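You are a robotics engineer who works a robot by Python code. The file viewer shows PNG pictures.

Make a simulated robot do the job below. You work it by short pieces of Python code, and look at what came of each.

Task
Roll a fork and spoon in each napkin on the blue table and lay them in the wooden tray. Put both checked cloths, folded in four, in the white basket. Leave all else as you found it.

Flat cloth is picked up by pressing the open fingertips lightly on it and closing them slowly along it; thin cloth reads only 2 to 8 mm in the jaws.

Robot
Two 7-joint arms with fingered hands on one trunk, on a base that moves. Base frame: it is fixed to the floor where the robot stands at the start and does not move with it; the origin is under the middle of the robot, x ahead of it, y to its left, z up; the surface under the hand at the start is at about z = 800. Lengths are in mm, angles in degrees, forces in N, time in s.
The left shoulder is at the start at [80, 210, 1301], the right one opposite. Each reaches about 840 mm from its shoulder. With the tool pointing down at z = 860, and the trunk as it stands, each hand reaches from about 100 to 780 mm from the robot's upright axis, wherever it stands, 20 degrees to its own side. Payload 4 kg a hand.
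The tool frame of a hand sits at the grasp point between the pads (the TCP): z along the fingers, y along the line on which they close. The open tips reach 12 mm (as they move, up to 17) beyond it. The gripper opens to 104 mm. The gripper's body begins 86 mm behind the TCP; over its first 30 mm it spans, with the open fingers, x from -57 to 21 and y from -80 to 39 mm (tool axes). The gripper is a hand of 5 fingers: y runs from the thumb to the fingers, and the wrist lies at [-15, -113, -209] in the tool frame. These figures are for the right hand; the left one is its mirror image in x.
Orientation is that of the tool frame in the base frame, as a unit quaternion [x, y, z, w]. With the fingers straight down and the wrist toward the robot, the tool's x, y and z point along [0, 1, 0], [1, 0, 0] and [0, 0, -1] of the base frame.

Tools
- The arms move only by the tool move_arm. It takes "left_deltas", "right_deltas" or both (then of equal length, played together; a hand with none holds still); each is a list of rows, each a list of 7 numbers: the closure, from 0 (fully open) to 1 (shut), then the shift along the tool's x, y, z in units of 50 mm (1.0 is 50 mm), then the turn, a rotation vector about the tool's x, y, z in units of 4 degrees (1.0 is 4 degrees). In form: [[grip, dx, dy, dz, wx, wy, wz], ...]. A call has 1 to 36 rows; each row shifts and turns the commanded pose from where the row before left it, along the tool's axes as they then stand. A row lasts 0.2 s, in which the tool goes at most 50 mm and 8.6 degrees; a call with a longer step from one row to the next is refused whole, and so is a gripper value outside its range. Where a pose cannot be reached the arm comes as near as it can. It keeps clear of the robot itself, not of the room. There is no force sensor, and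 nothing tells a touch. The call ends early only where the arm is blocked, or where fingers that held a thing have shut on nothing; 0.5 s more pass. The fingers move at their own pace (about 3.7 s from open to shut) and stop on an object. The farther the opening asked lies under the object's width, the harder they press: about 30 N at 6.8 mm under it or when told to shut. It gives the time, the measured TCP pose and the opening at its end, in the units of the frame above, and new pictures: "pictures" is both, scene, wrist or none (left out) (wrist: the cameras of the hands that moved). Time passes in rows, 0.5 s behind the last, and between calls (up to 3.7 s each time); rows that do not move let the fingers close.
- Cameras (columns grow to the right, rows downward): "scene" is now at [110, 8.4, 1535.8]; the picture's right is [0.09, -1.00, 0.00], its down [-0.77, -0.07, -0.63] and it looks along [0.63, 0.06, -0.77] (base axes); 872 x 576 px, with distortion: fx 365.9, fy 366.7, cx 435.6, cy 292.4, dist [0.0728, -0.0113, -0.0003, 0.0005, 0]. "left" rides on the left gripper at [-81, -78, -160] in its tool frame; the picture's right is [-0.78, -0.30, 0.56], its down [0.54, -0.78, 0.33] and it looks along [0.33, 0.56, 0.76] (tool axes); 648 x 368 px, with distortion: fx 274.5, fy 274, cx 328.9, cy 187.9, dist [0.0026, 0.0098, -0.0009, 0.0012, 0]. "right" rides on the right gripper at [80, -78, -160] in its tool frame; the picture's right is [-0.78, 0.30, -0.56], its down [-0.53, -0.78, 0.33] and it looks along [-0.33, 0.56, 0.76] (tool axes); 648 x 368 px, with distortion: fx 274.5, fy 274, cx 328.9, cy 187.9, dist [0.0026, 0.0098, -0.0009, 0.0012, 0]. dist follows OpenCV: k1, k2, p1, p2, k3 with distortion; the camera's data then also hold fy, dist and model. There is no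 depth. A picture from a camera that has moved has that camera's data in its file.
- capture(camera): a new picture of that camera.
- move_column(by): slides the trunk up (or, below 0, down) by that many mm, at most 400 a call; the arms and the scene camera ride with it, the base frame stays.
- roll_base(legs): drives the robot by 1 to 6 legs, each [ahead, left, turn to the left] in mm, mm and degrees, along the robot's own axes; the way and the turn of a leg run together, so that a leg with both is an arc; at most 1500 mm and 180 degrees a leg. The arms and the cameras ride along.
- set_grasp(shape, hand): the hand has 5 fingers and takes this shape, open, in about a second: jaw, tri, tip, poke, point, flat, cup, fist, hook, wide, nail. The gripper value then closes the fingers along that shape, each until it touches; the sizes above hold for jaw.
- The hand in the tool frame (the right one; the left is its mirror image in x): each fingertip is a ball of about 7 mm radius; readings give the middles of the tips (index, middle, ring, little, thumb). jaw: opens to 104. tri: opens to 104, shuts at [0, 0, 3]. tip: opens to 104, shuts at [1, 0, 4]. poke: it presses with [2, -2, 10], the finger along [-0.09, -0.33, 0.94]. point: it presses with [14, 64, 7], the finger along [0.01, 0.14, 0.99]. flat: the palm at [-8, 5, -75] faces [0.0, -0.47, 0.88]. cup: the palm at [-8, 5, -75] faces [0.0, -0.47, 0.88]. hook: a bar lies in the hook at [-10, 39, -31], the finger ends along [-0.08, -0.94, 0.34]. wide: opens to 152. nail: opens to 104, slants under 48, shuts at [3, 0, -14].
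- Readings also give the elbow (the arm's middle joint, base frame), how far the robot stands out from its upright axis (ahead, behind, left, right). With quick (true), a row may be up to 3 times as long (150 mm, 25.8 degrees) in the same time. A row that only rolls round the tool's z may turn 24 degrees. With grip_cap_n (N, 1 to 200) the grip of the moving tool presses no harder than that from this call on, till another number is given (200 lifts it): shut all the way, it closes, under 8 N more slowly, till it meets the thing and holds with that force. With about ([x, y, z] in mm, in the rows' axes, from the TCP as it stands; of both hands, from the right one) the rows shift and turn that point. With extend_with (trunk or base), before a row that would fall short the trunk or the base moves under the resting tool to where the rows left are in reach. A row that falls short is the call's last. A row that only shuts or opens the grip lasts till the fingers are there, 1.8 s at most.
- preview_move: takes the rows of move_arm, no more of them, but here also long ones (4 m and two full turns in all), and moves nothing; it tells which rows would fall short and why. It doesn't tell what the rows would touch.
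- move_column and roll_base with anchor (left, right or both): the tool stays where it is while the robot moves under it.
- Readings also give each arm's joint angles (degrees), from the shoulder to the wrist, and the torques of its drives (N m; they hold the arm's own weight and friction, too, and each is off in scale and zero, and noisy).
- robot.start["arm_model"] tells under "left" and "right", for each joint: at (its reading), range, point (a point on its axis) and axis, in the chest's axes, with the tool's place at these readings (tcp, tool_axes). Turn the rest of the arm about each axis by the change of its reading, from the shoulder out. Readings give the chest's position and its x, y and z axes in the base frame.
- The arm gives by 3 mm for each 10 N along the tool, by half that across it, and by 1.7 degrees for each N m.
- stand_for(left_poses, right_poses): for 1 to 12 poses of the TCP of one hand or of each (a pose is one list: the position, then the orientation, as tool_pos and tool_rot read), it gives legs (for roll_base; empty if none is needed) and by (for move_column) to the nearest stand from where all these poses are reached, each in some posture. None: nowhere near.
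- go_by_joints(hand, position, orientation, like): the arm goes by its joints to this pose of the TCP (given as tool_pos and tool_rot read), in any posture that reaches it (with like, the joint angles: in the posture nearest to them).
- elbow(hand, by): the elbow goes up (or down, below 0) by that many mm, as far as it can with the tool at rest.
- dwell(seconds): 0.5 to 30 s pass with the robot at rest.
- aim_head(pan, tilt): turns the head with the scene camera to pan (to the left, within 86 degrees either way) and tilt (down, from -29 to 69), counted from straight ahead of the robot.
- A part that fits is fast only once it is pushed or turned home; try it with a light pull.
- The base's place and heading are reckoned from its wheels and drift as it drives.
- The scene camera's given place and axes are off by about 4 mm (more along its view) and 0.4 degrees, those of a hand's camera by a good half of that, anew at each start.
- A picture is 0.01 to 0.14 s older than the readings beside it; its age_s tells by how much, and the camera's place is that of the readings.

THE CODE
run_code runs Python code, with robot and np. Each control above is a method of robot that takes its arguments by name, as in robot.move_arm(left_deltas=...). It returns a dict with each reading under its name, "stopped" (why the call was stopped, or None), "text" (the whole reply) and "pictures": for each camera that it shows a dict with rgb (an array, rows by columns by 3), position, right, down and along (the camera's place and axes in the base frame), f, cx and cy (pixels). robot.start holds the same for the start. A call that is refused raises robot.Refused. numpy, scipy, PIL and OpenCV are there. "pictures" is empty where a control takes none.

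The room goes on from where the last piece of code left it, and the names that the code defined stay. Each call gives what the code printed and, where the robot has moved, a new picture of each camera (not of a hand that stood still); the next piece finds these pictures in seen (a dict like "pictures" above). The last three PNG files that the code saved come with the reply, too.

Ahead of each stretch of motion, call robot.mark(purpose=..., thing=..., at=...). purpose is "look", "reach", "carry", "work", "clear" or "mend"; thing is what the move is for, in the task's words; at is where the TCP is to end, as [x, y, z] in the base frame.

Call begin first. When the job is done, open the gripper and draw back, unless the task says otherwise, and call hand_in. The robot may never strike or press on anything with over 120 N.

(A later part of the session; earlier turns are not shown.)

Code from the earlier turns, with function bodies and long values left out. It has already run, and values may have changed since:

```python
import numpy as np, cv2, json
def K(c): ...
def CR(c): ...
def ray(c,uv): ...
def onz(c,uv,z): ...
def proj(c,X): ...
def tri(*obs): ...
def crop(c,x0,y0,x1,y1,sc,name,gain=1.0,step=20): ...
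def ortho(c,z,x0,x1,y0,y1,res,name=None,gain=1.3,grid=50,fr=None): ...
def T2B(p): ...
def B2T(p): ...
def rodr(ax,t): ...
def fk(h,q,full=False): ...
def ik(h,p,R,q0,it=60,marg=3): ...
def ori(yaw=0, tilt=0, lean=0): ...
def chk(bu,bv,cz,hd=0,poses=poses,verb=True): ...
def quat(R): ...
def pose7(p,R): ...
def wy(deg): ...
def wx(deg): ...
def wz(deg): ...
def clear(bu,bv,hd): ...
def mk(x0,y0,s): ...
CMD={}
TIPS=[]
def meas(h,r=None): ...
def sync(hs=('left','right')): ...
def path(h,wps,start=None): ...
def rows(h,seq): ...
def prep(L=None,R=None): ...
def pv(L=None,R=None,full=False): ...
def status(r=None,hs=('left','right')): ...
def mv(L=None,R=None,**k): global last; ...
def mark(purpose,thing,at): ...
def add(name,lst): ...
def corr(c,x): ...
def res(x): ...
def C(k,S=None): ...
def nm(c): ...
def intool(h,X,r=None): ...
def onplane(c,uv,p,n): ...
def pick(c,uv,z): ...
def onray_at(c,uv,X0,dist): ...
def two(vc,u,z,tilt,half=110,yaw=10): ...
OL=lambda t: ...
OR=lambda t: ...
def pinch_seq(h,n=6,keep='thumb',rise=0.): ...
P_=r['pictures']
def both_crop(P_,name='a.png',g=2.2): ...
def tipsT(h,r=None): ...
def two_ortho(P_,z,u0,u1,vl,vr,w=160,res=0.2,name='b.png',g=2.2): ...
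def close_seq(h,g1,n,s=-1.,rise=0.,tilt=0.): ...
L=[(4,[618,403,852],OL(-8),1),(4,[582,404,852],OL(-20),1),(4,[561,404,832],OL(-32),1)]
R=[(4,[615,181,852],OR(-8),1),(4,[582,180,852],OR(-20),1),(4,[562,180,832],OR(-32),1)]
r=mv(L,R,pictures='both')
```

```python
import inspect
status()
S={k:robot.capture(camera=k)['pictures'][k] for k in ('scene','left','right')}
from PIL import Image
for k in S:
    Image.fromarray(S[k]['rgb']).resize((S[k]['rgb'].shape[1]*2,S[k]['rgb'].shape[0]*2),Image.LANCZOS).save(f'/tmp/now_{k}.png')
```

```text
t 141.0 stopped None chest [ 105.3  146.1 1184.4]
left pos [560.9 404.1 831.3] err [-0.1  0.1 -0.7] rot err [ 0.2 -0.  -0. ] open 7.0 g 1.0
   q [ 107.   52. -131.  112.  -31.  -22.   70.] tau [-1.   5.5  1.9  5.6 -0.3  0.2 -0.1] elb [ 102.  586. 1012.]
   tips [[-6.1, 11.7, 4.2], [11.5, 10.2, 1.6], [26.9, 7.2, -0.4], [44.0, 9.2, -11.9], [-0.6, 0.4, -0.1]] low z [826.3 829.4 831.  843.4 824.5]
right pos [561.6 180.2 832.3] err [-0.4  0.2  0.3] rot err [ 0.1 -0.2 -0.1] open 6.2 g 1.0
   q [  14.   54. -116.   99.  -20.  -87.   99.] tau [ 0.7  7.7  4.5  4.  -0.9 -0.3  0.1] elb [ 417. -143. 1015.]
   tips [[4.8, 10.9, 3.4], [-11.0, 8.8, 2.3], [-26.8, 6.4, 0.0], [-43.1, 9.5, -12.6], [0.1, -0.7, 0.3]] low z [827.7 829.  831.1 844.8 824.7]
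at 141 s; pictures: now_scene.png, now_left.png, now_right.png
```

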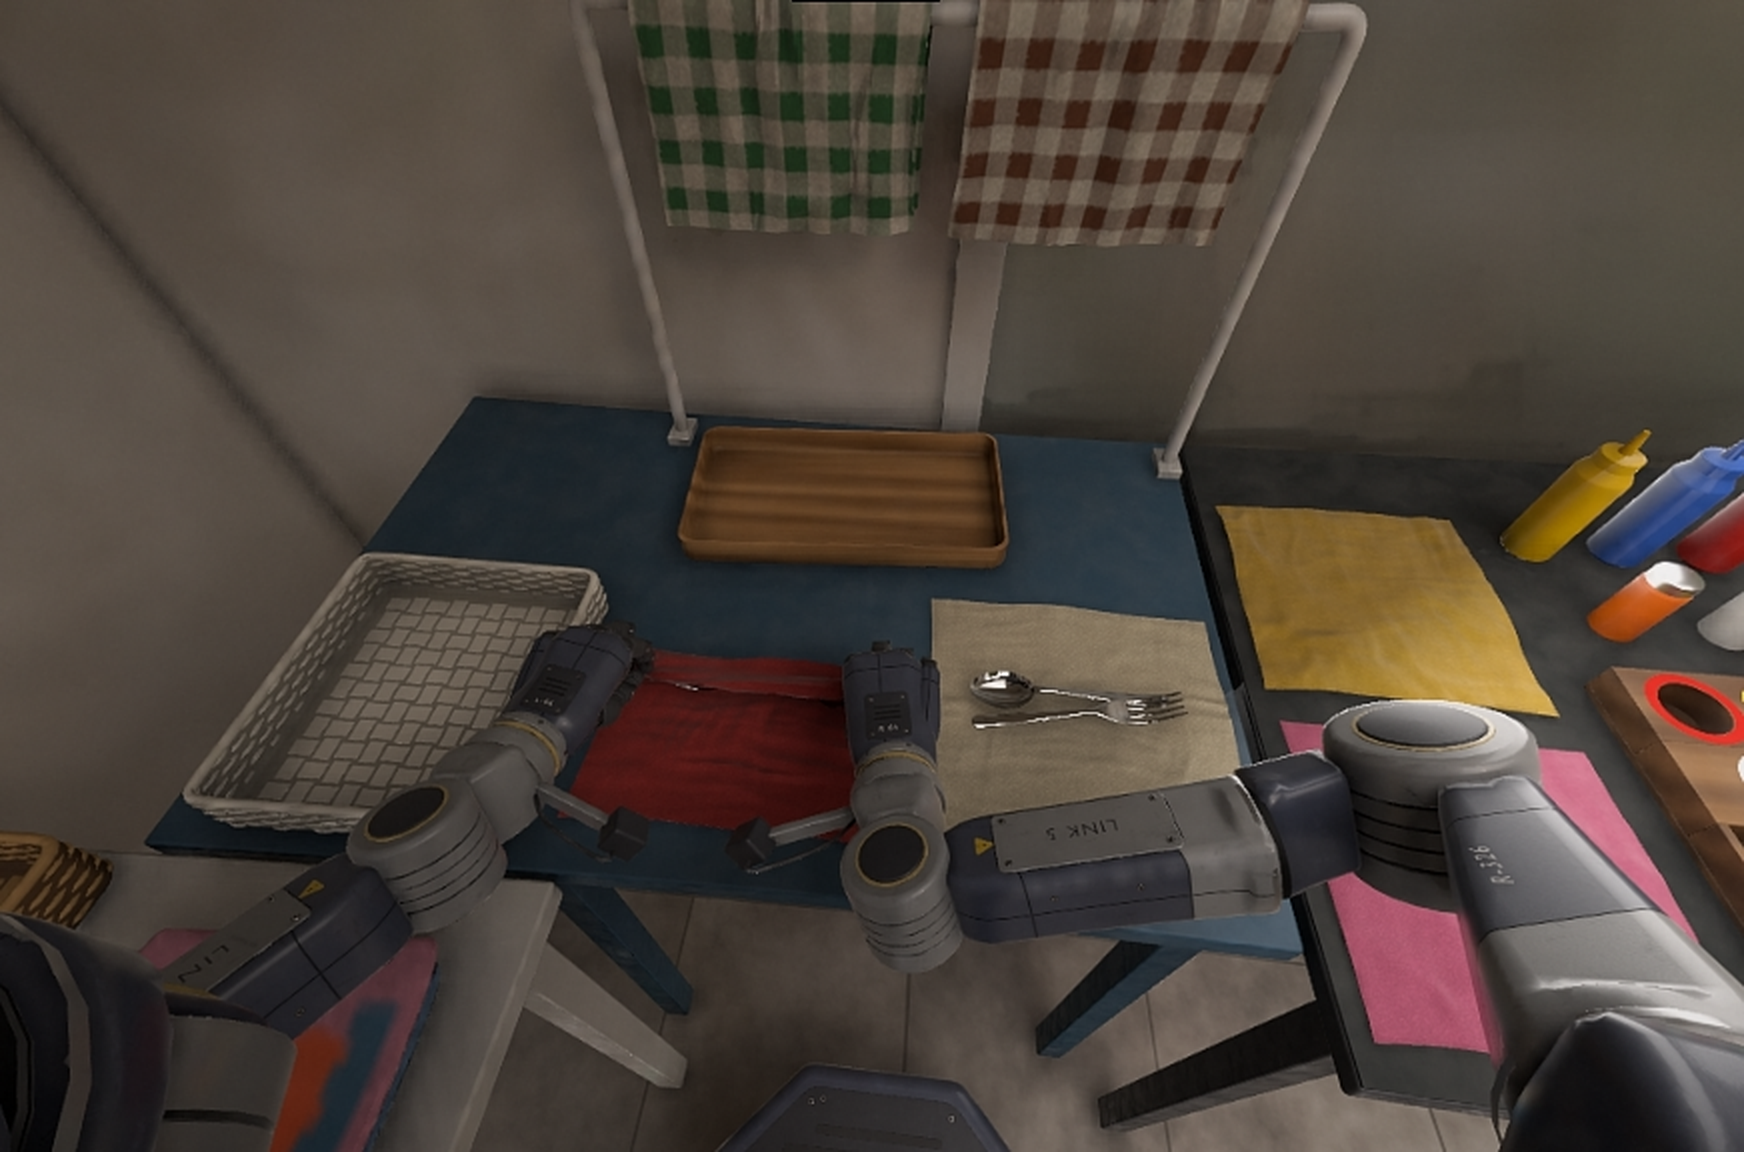

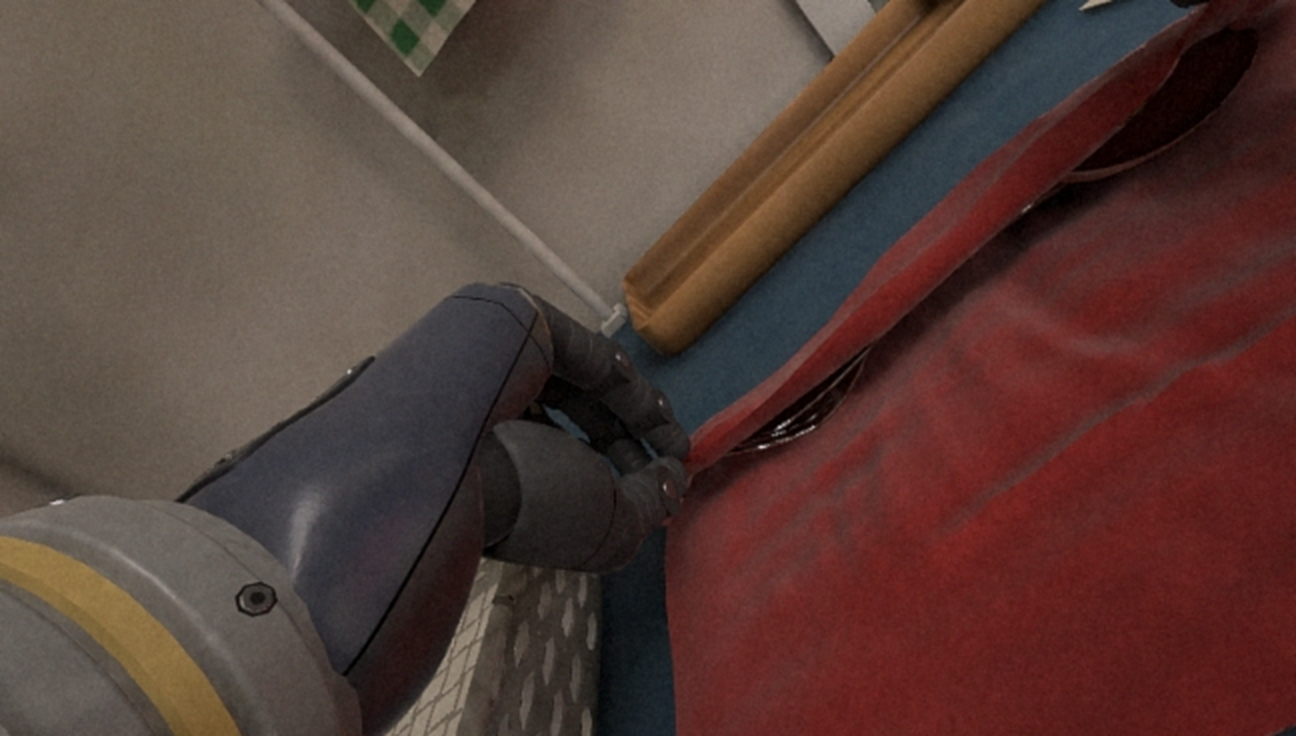

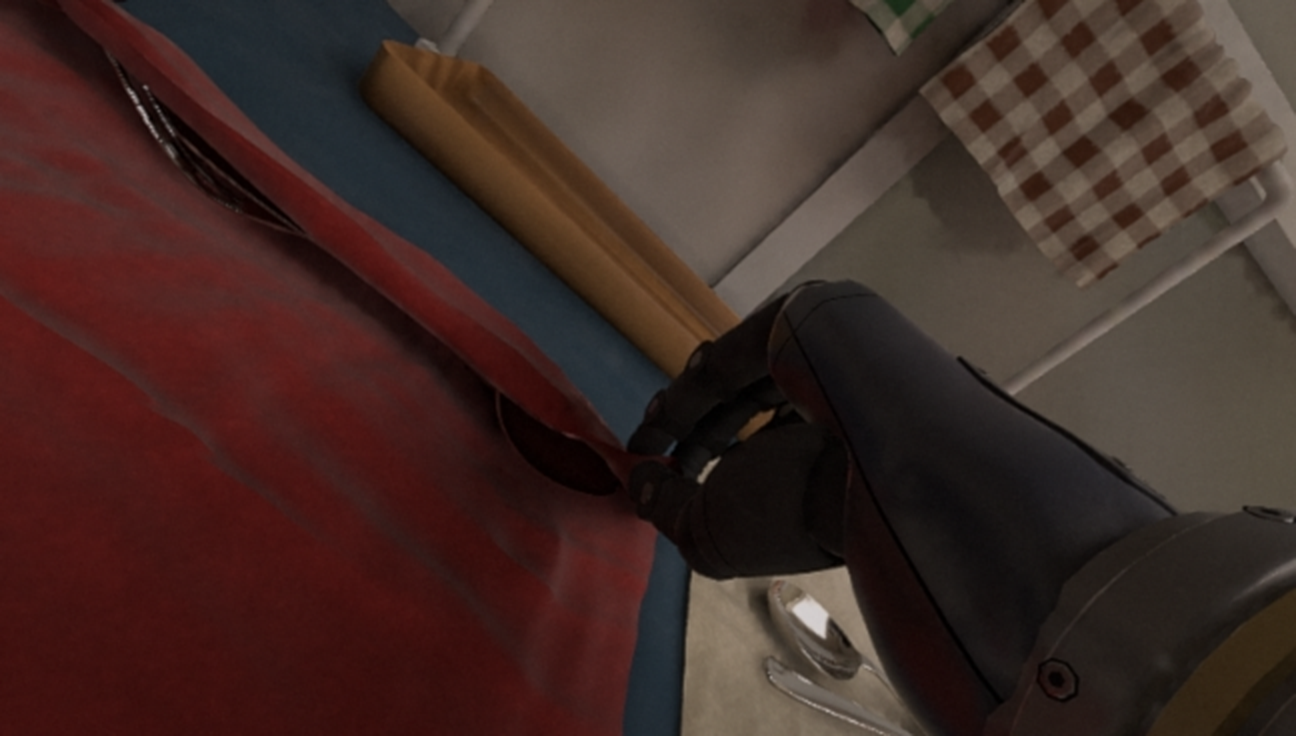

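```python
def rel(h,vv,Rf):
    p,Rm=CMD[h]
    return [(1,p+[0,0,-2],Rm,0.85),(2,p+[0,0,-2],Rm,0.72),(3,p-Rm[:,2]*32,Rm,0.6),(5,np.array([478,vv,838.]),Rf,0.54)]
L=rel('left',400,OL(-1));R=rel('right',186,OR(-1))
pv(L,R)
mark('clear','red napkin, first flap',(478,400,838))
r=mv(L,R,pictures='both',grip_cap_n=20)
P_=r['pictures']
ortho(C('scene',P_),803,380,760,-180,480,0.5,'/tmp/a.png',gain=1.6,grid=50,fr=T2B)
two_ortho(P_,803,410,640,370,215,w=220,res=0.3,name='/tmp/b.png')
```

```text
left_deltas 11 max step 18.8 9.2
right_deltas 11 max step 19.1 9.2
every row is in reach
left fingertips at the last pose, as now bent (base frame): [[573.0, 254.0, 834.0], [578.0, 271.0, 836.0], [582.0, 286.0, 838.0], [590.0, 300.0, 850.0], [564.0, 265.0, 838.0]]
right fingertips at the last pose, as now bent (base frame): [[521.0, 62.0, 835.0], [517.0, 46.0, 836.0], [514.0, 30.0, 838.0], [514.0, 14.0, 850.0], [509.0, 58.0, 838.0]]
Traceback (most recent call last):
  File "code82", line 7, in <module>
    r=mv(L,R,pictures='both',grip_cap_n=20)
  File "code11", line 52, in mv
    r=robot.move_arm(**kw,**k);last=r;LOG.append({a:b for a,b in r.items() if a!='pictures'})
Refused: row 9 steps farther than a row can; nothing moved
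at 141 s; pictures: scene
```

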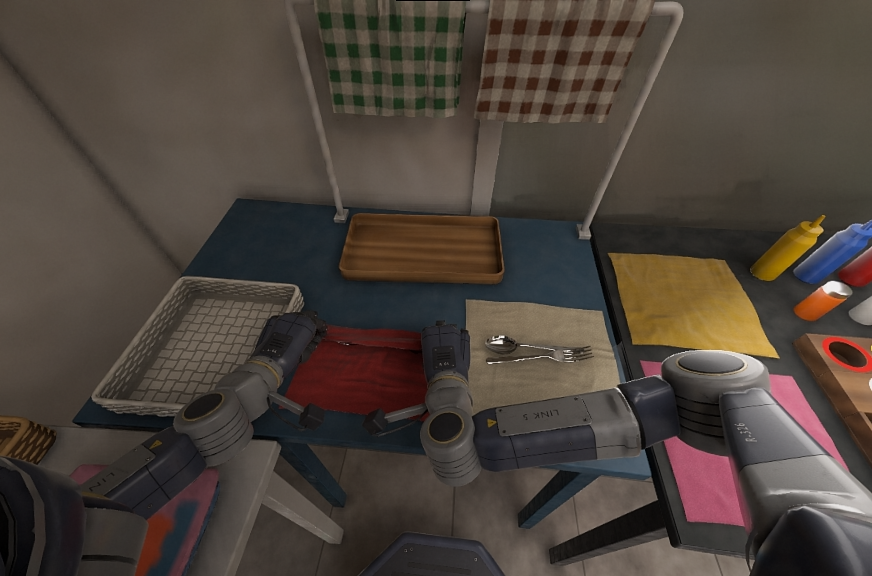

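```python
def rel(h,vv,Rf):
    p,Rm=CMD[h]
    return [(1,p+[0,0,-2],Rm,0.85),(2,p+[0,0,-2],Rm,0.72),(3,p-Rm[:,2]*32,Rm,0.6),(6,np.array([478,vv,838.]),Rf,0.54)]
L=rel('left',400,OL(-1));R=rel('right',186,OR(-1))
pv(L,R)
mark('clear','red napkin, first flap',(478,400,838))
r=mv(L,R,pictures='both',grip_cap_n=20)
P_=r['pictures']
ortho(C('scene',P_),803,380,760,-180,480,0.5,'/tmp/a.png',gain=1.6,grid=50,fr=T2B)
two_ortho(P_,803,410,640,370,215,w=220,res=0.3,name='/tmp/b.png')
```

```text
left_deltas 12 max step 15.8 7.5
right_deltas 12 max step 16.0 7.5
every row is in reach
left fingertips at the last pose, as now bent (base frame): [[573.0, 254.0, 834.0], [578.0, 271.0, 836.0], [582.0, 286.0, 838.0], [590.0, 300.0, 850.0], [564.0, 265.0, 838.0]]
right fingertips at the last pose, as now bent (base frame): [[521.0, 62.0, 835.0], [517.0, 46.0, 836.0], [514.0, 30.0, 838.0], [514.0, 14.0, 850.0], [509.0, 58.0, 838.0]]
NOTE ["left joints allow a turn about the tool's z of: [20.0, -110.0]", "right joints allow a turn about the tool's z of: [90.0, -70.0]"]
t 144.5 stopped None chest [ 105.5  146.3 1184.2]
left pos [478.4 400.  838.6] err [ 0.4 -0.   0.6] rot err [-0.  -0.4  0.2] open 46.2 g 0.54
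   q [  78.   92. -132.  126.   16.  -37.   80.] tau [-0.4  8.1  1.7  2.4 -0.6  0.2 -0.1] elb [ 233.  650. 1209.]
   tips [[-5.6, 30.9, 4.2], [11.2, 30.9, 3.2], [28.2, 30.2, -0.2], [42.9, 33.3, -12.8], [0.3, -30.7, 2.7]] low z [828.1 829.2 832.6 845.3 828.2]
right pos [476.8 186.2 838.3] err [-1.2  0.2  0.3] rot err [0.  0.2 0. ] open 47.8 g 0.54
   q [ 14.  52. -97. 110.  14. -92.  82.] tau [ 0.   7.5  4.3  4.3 -0.6 -0.1  0. ] elb [ 406. -143. 1000.]
   tips [[5.6, 30.8, 4.0], [-11.0, 29.9, 4.4], [-28.7, 31.2, 0.0], [-41.9, 34.3, -11.8], [0.0, -31.5, 3.3]] low z [827.7 827.4 831.8 843.7 827.6]
at 144 s; pictures: scene, right, left, a.png, b.png
```

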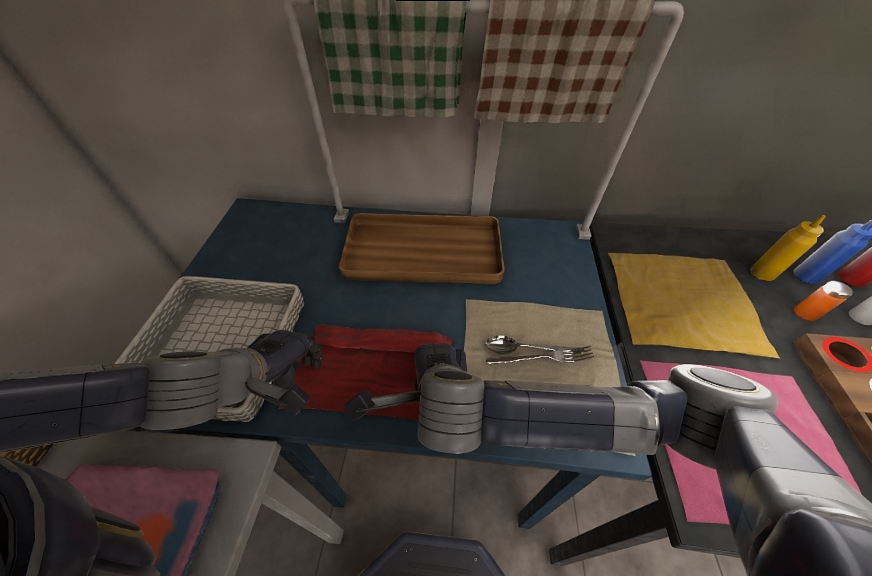

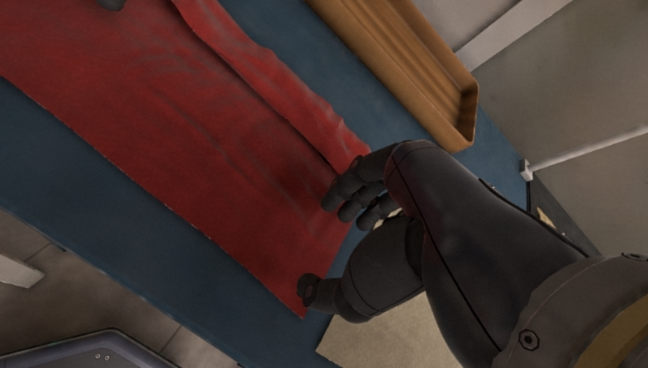

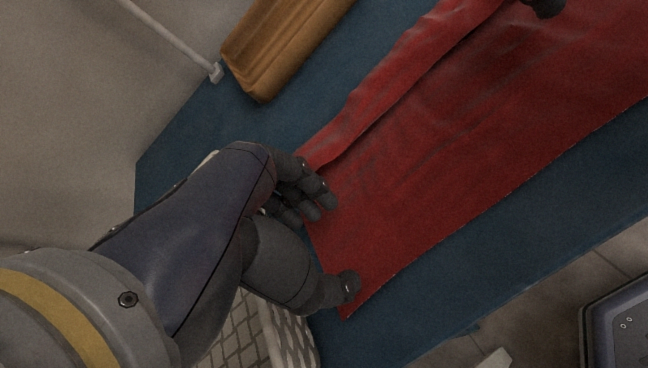

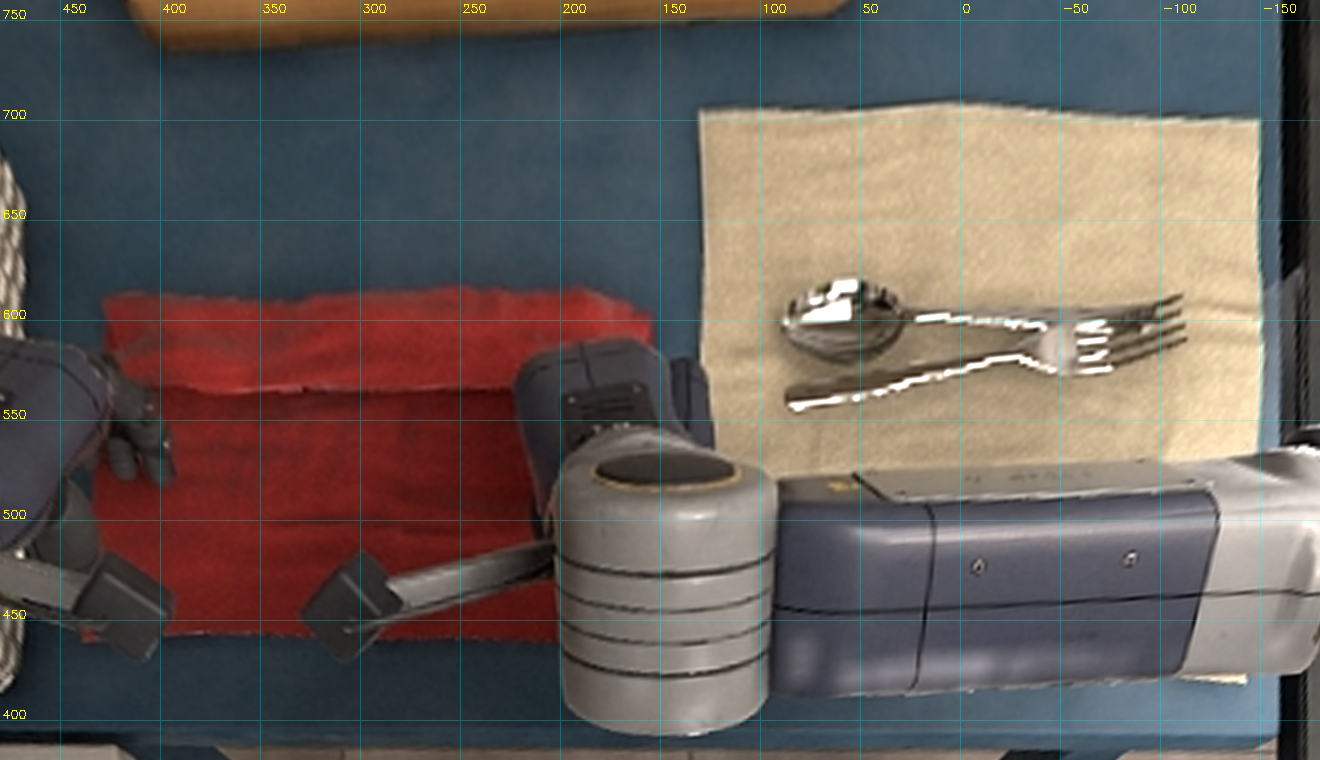

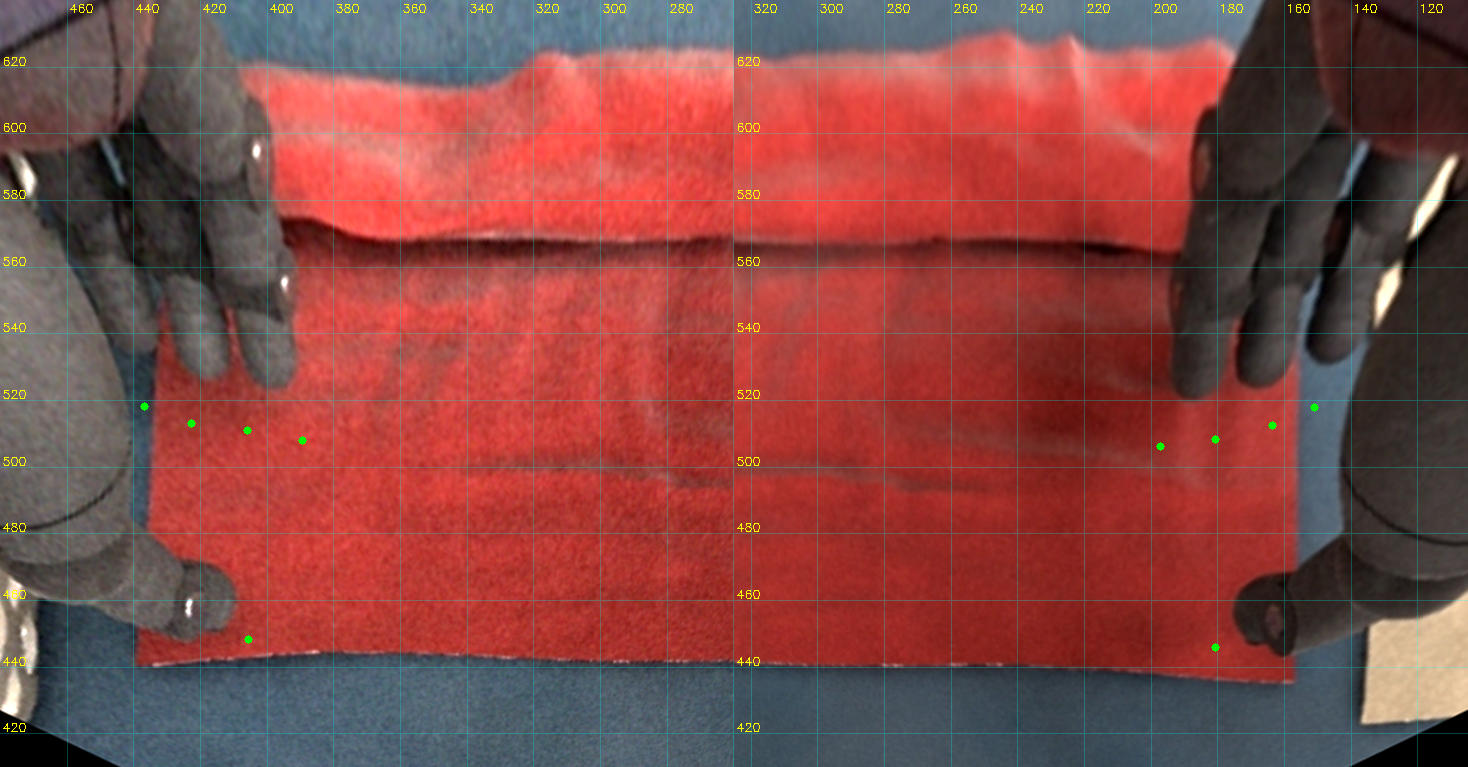

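```python
mark('reach','red napkin, near edge',(481,400,809.3))
r=mv([(4,np.array([481.5,400,809.3]),OL(-1),0.54)],[(4,np.array([477,186,809.3]),OR(-1),0.54)],grip_cap_n=20)
mark('work','red napkin, near edge',(483,400,812))
r=mv(close_seq('left',0.8,7,0.1,0,1.5),close_seq('right',0.8,7,0.1,0,1.5),grip_cap_n=20)
def fin(h):
    s=close_seq(h,1,4,0.,1.5,1.5);p,Rm,g=s[-1]
    return s+[(p,Rm,1)]*2+[(p+[2*i,0,5*i],Rm,1) for i in (1,2,3,4)]
r=mv(fin('left'),fin('right'),grip_cap_n=15,pictures='both')
P_=r['pictures']
both_crop(P_,'/tmp/a.png')
ortho(C('scene',P_),803,380,760,100,480,0.4,'/tmp/b.png',gain=1.6,grid=50,fr=T2B)
```

```text
NOTE ["left joints allow a turn about the tool's z of: [40.0, -80.0]", "right joints allow a turn about the tool's z of: [40.0, -70.0]"]
t 145.7 stopped None chest [ 103.7  145.7 1183.7]
left pos [480.8 399.3 812.3] err [-0.7 -0.7  3. ] rot err [ 0.1 -0.   0.1] open 47.2 g 0.54
   q [  77.   87. -135.  122.   12.  -37.   81.] tau [-0.6  7.1 -0.1  1.6 -0.1  0.1 -0.1] elb [ 240.  650. 1184.]
   tips [[-5.6, 30.9, 4.2], [11.2, 30.9, 3.2], [28.2, 30.2, -0.2], [42.9, 33.3, -12.8], [0.8, -31.7, 2.9]] low z [801.6 802.7 806.2 818.9 801.8]
right pos [476.6 186.1 812.2] err [-0.4  0.1  2.9] rot err [ 0.2  0.2 -0.1] open 47.8 g 0.54
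   q [  15.   50. -101.  106.   11.  -88.   84.] tau [ 0.1  5.7  2.1  2.8  0.  -0.4 -0.1] elb [ 400. -147.  994.]
   tips [[5.6, 30.8, 4.0], [-11.0, 29.9, 4.4], [-28.7, 31.2, 0.0], [-41.9, 34.3, -11.8], [0.0, -31.5, 3.3]] low z [801.6 801.2 805.6 817.5 801.5]
NOTE ["left joints allow a turn about the tool's z of: [30.0, -120.0]", "right joints allow a turn about the tool's z of: [40.0, -70.0]"]
t 147.6 stopped None chest [ 105.1  146.2 1183.4]
left pos [482.1 399.8 810.4] err [-0.8  0.   1.1] rot err [-0.1 -0.4 -0.1] open 17.8 g 0.8
   q [  76.   88. -135.  121.   14.  -36.   81.] tau [-0.3  8.2  1.1  2.1 -0.2  0.1 -0.1] elb [ 247.  648. 1190.]
   tips [[-5.1, 12.1, 1.5], [11.0, 14.0, 1.8], [27.8, 16.5, 0.1], [43.2, 18.0, -11.4], [-0.9, -6.7, 0.0]] low z [801.9 801.6 803.2 814.7 803.4]
right pos [478.6 186.2 810.7] err [0.3 0.  1.4] rot err [ 0.  -0.2  0. ] open 13.2 g 0.8
   q [  15.   50. -100.  106.   12.  -88.   83.] tau [ 0.1  6.4  3.   3.6 -0.2 -0.2  0. ] elb [ 400. -148.  994.]
   tips [[5.3, 9.5, 2.1], [-11.3, 11.2, 1.8], [-26.4, 9.2, 1.2], [-43.2, 11.3, -11.5], [1.0, -4.8, 0.3]] low z [801.6 801.8 802.4 815.1 803.4]
NOTE ["left joints allow a turn about the tool's z of: [10.0, -120.0]", "right joints allow a turn about the tool's z of: [100.0, -230.0]"]
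t 150.1 stopped None chest [ 105.7  146.3 1184.2]
left pos [490.5 399.7 831.2] err [-0.3 -0.1  0.4] rot err [-0.1 -0.2 -0.2] open 0.0 g 1
   q [  72.   95. -132.  122.   23.  -34.   80.] tau [-0.1  8.7  1.8  2.3 -0.5  0.1 -0.1] elb [ 264.  642. 1224.]
   tips [[-6.1, 4.7, 4.7], [11.0, 3.1, 4.5], [27.9, 3.7, -0.7], [41.7, 4.8, -11.3], [1.0, -2.8, 2.4]] low z [819.4 819.5 824.6 835.1 821.9]
right pos [486.2 186.3 830.7] err [-0.1  0.1 -0.1] rot err [-0.2 -0.1  0. ] open 5.1 g 1
   q [ 14.  53. -96. 106.  18. -90.  81.] tau [ 0.5  7.5  4.1  4.2 -0.7  0.1  0.1] elb [ 409. -145. 1004.]
   tips [[6.1, 8.3, 2.9], [-11.0, 6.0, 1.6], [-27.0, 4.3, 0.7], [-43.5, 7.7, -12.0], [-0.2, -0.5, -0.5]] low z [820.5 821.9 822.8 835.3 824.2]
at 150 s; pictures: scene, right, left, a.png, b.png
```

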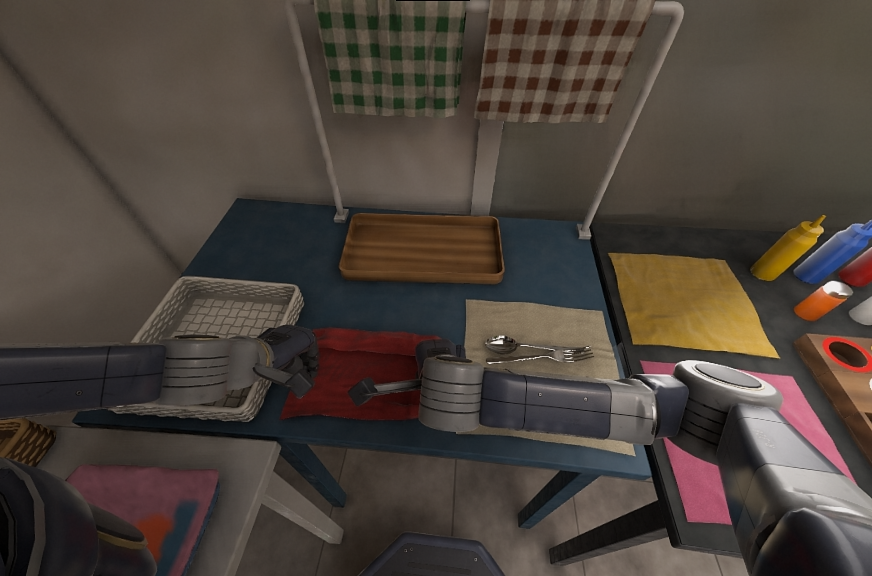

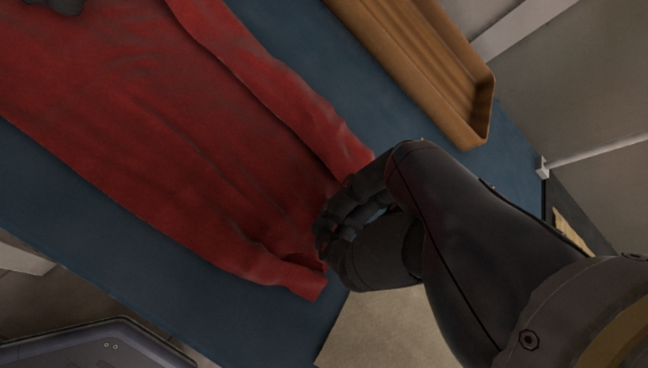

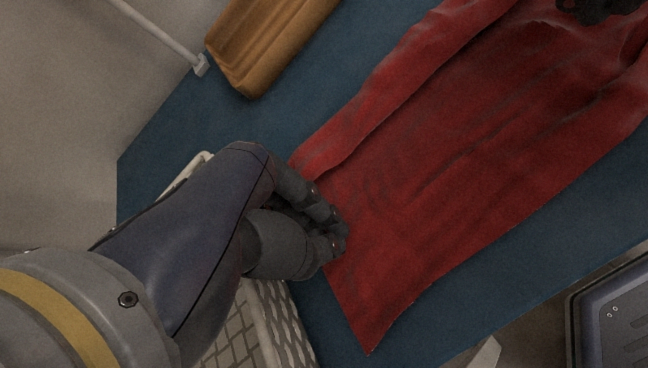

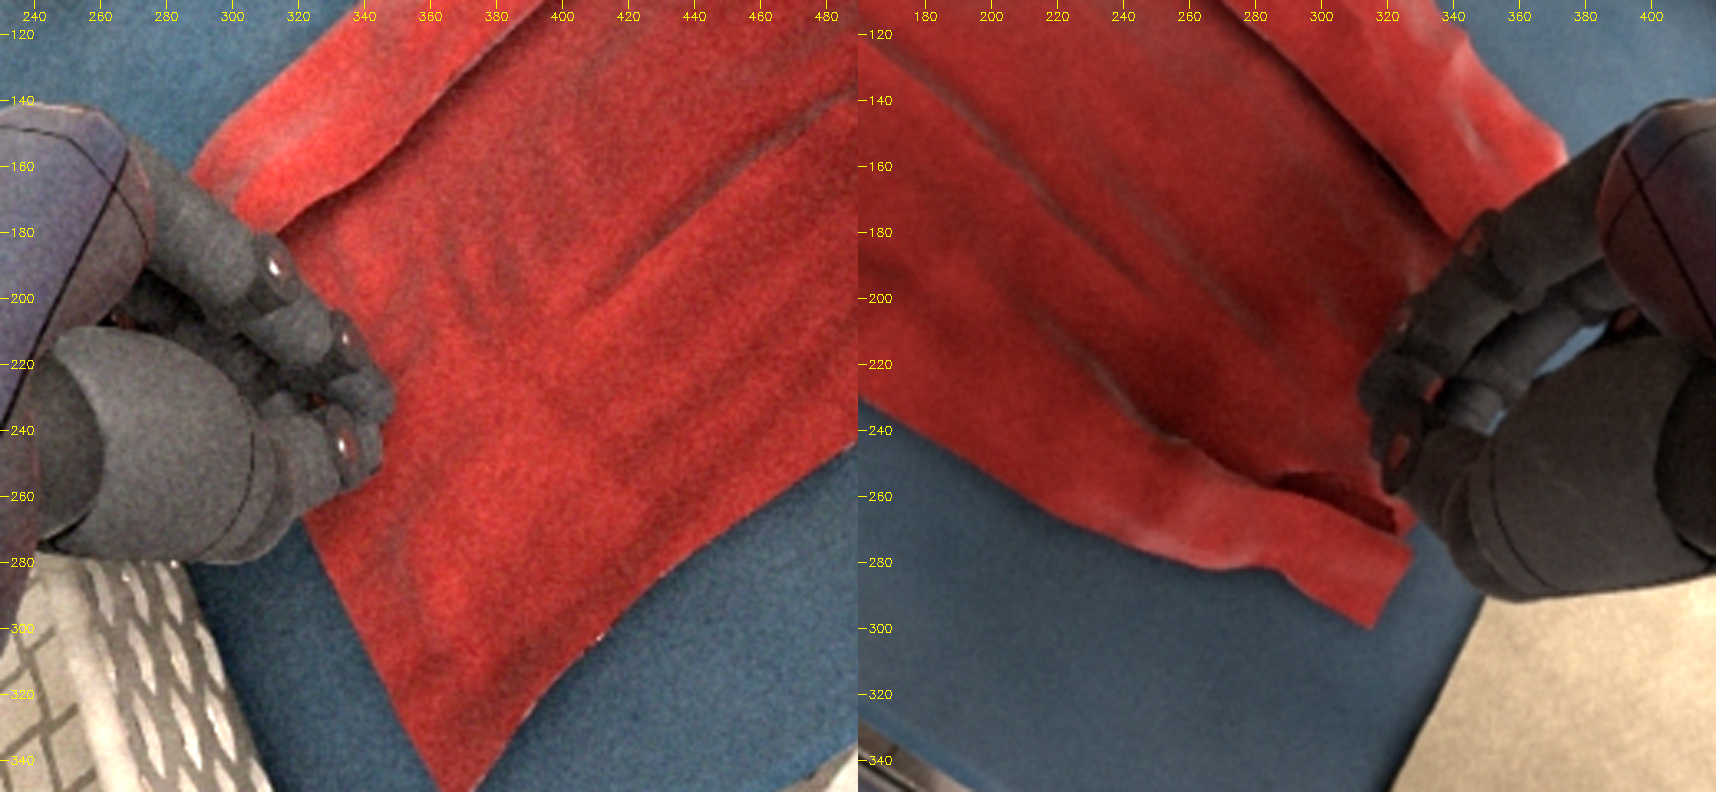

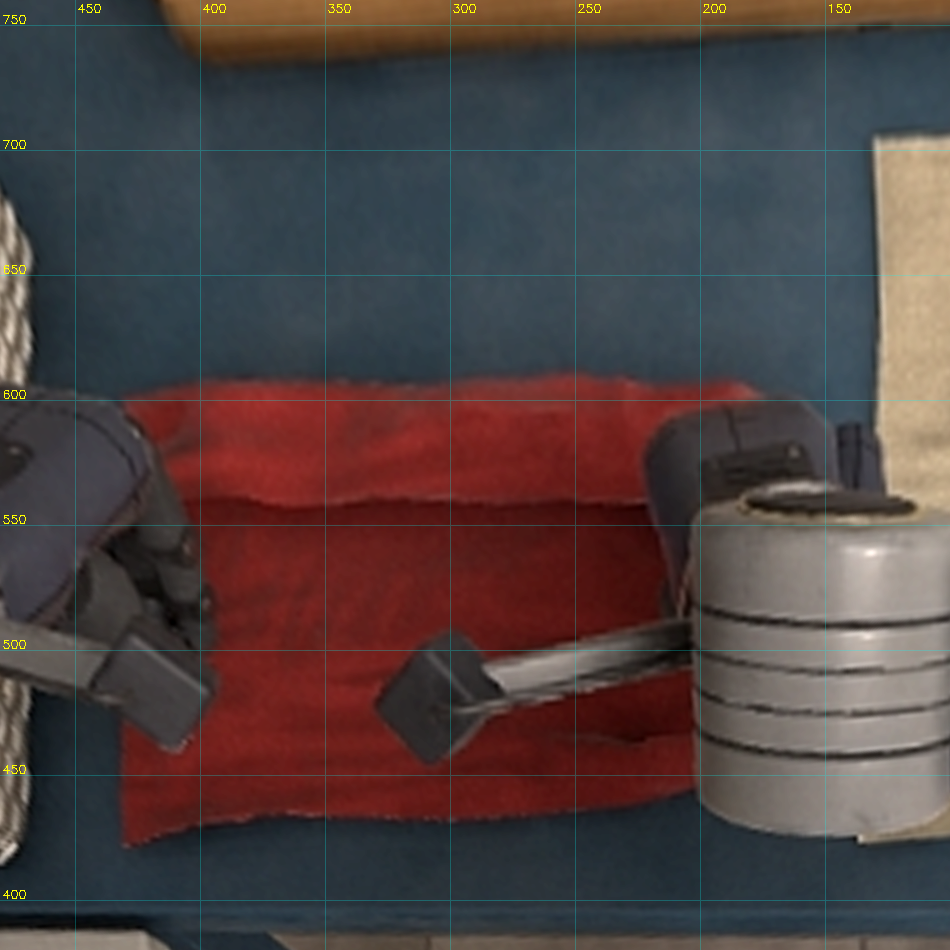

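```python
mark('mend','red napkin, near edge',(468,400,809.3))
r=mv([(1,np.array([488,400,830.]),OL(1),0.54),(6,np.array([468,400,824.]),OL(-2),0.54),(3,np.array([468,400,809.3]),OL(-2),0.54)],None,grip_cap_n=20)
r=mv(close_seq('left',0.8,7,0.9,-0.5,-3),None,grip_cap_n=20,pictures='wrist')
crop(r['pictures']['left'],230,110,490,350,3.3,'/tmp/a.png',2.2)
```

```text
NOTE ["left joints allow a turn about the tool's z of: [20.0, -120.0]", 'stopped in row 3 (right hand): the held thing left the tool; the commanded pose is now the measured one']
t 151.0 stopped stopped in row 3 (right hand): the held thing left the tool; the commanded pose is now the measured one chest [ 105.4  146.5 1184.2]
left pos [484.1 399.6 829.8] err [16.1 -0.4 20.5] rot err [ 0.1  2.1 -0.2] open 39.7 g 0.54
   q [  75.   92. -133.  123.   18.  -36.   80.] tau [-0.2  8.1  1.5  2.4 -0.6  0.1 -0.1] elb [ 249.  647. 1211.]
   tips [[-6.0, 29.6, 5.0], [10.7, 30.2, 4.1], [28.0, 26.7, -0.1], [42.3, 31.2, -11.0], [1.3, -31.2, 2.9]] low z [817.7 818.7 822.9 833.8 820. ]
STOPPED - resync
NOTE ["left joints allow a turn about the tool's z of: [30.0, -120.0]"]
t 153.0 stopped None chest [ 105.6  146.3 1184.2]
left pos [495.8 397.2 829.4] err [-0.3 -0.2  0.1] rot err [-0.1  0.2 -0. ] open 21.3 g 0.8
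   q [  76.   89. -132.  122.   14.  -37.   80.] tau [-0.   7.9  1.6  2.5 -0.5  0.2 -0.1] elb [ 243.  650. 1194.]
   tips [[-6.5, 14.3, 2.3], [10.7, 18.2, 3.4], [28.7, 18.3, 0.3], [42.8, 19.7, -12.2], [-1.2, -10.7, 1.3]] low z [820.7 819.9 823.2 835.9 820.6]
at 153 s; pictures: scene, right, left, a.png
```

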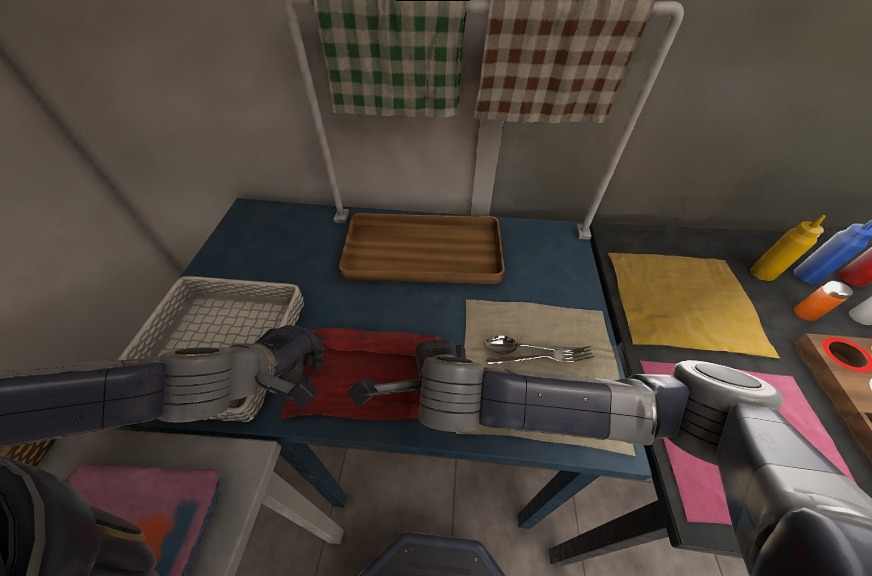

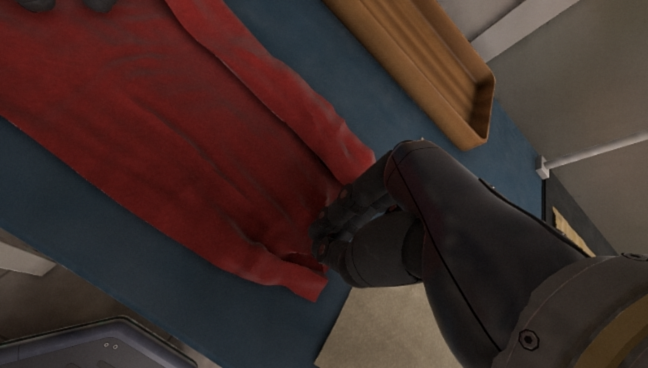

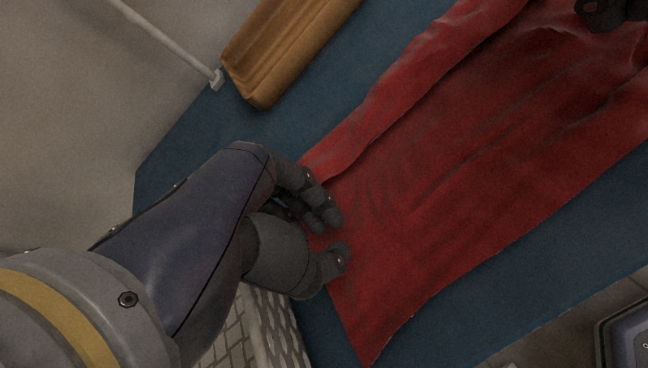

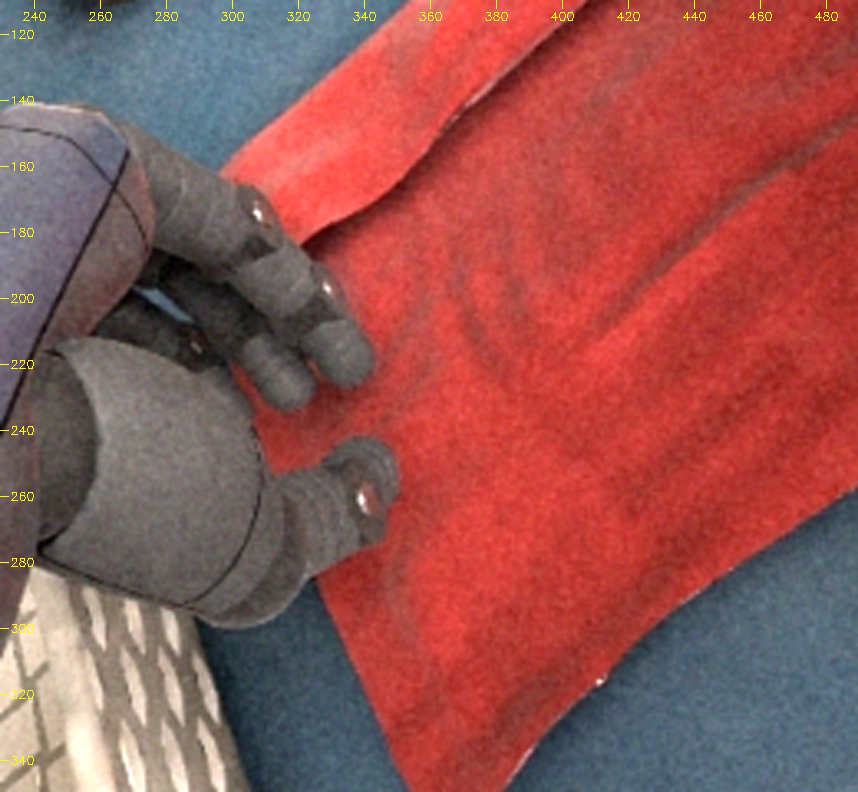

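```python
status()
S={k:robot.capture(camera=k)['pictures'][k] for k in ('scene','left','right')}
both_crop(S,'/tmp/a.png')
two_ortho(S,803,410,640,370,215,w=220,res=0.3,name='/tmp/b.png')
for t in TIPS[-16:]: print(t[0],round(t[1],2),t[2],t[3])
_mv=mv
class Stop(Exception): pass
def mv(L=None,R=None,**k):
    r=_mv(L,R,**k)
    if r['stopped']: raise Stop(r['stopped'])
    return r
```

```text
t 153.0 stopped None chest [ 105.6  146.3 1184.2]
left pos [495.8 397.2 829.4] err [-0.3 -0.2  0.1] rot err [-0.1  0.2 -0. ] open 21.3 g 0.8
   q [  76.   89. -132.  122.   14.  -37.   80.] tau [-0.   7.9  1.6  2.5 -0.5  0.2 -0.1] elb [ 243.  650. 1194.]
   tips [[-6.5, 14.3, 2.3], [10.7, 18.2, 3.4], [28.7, 18.3, 0.3], [42.8, 19.7, -12.2], [-1.2, -10.7, 1.3]] low z [820.7 819.9 823.2 835.9 820.6]
right pos [486.1 186.3 830.4] err [-0.2  0.  -0.4] rot err [-0.2 -0.1  0. ] open 0.0 g 1
   q [ 14.  53. -96. 106.  18. -90.  81.] tau [ 0.5  7.4  4.3  4.1 -0.6  0.1  0.1] elb [ 409. -145. 1004.]
   tips [[7.0, 5.2, 5.4], [-10.4, 3.6, 3.1], [-26.9, 3.8, 0.1], [-43.3, 5.8, -12.2], [-0.1, -4.3, 3.3]] low z [817.9 820.2 823.1 835.3 820.2]
left 1.0 10.5 [[-6.0, 12.2, 3.5], [11.5, 10.2, 1.6], [27.0, 9.1, 0.4], [42.6, 11.0, -11.8], [-0.8, -0.7, -1.4]]
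right 1.0 10.0 [[5.8, 11.0, 3.2], [-10.9, 11.1, 1.8], [-26.8, 8.5, -0.2], [-43.5, 12.7, -12.2], [0.1, -0.6, -0.1]]
left 1.0 7.0 [[-6.1, 11.7, 4.2], [11.5, 10.2, 1.6], [26.9, 7.2, -0.4], [44.0, 9.2, -11.9], [-0.6, 0.4, -0.1]]
right 1.0 6.5 [[5.3, 11.9, 3.0], [-10.5, 10.3, 1.9], [-27.0, 7.9, 0.4], [-43.1, 9.5, -12.6], [0.1, -0.7, 0.3]]
left 1.0 7.0 [[-6.1, 11.7, 4.2], [11.5, 10.2, 1.6], [26.9, 7.2, -0.4], [44.0, 9.2, -11.9], [-0.6, 0.4, -0.1]]
right 1.0 6.2 [[4.8, 10.9, 3.4], [-11.0, 8.8, 2.3], [-26.8, 6.4, 0.0], [-43.1, 9.5, -12.6], [0.1, -0.7, 0.3]]
left 0.54 46.2 [[-5.6, 30.9, 4.2], [11.2, 30.9, 3.2], [28.2, 30.2, -0.2], [42.9, 33.3, -12.8], [0.3, -30.7, 2.7]]
right 0.54 47.8 [[5.6, 30.8, 4.0], [-11.0, 29.9, 4.4], [-28.7, 31.2, 0.0], [-41.9, 34.3, -11.8], [0.0, -31.5, 3.3]]
left 0.54 47.2 [[-5.6, 30.9, 4.2], [11.2, 30.9, 3.2], [28.2, 30.2, -0.2], [42.9, 33.3, -12.8], [0.8, -31.7, 2.9]]
right 0.54 47.8 [[5.6, 30.8, 4.0], [-11.0, 29.9, 4.4], [-28.7, 31.2, 0.0], [-41.9, 34.3, -11.8], [0.0, -31.5, 3.3]]
left 0.8 17.8 [[-5.1, 12.1, 1.5], [11.0, 14.0, 1.8], [27.8, 16.5, 0.1], [43.2, 18.0, -11.4], [-0.9, -6.7, 0.0]]
right 0.8 13.2 [[5.3, 9.5, 2.1], [-11.3, 11.2, 1.8], [-26.4, 9.2, 1.2], [-43.2, 11.3, -11.5], [1.0, -4.8, 0.3]]
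left 1 0.0 [[-6.1, 4.7, 4.7], [11.0, 3.1, 4.5], [27.9, 3.7, -0.7], [41.7, 4.8, -11.3], [1.0, -2.8, 2.4]]
right 1 5.1 [[6.1, 8.3, 2.9], [-11.0, 6.0, 1.6], [-27.0, 4.3, 0.7], [-43.5, 7.7, -12.0], [-0.2, -0.5, -0.5]]
left 0.54 39.7 [[-6.0, 29.6, 5.0], [10.7, 30.2, 4.1], [28.0, 26.7, -0.1], [42.3, 31.2, -11.0], [1.3, -31.2, 2.9]]
left 0.8 21.3 [[-6.5, 14.3, 2.3], [10.7, 18.2, 3.4], [28.7, 18.3, 0.3], [42.8, 19.7, -12.2], [-1.2, -10.7, 1.3]]
at 154 s; pictures: a.png, b.png
```

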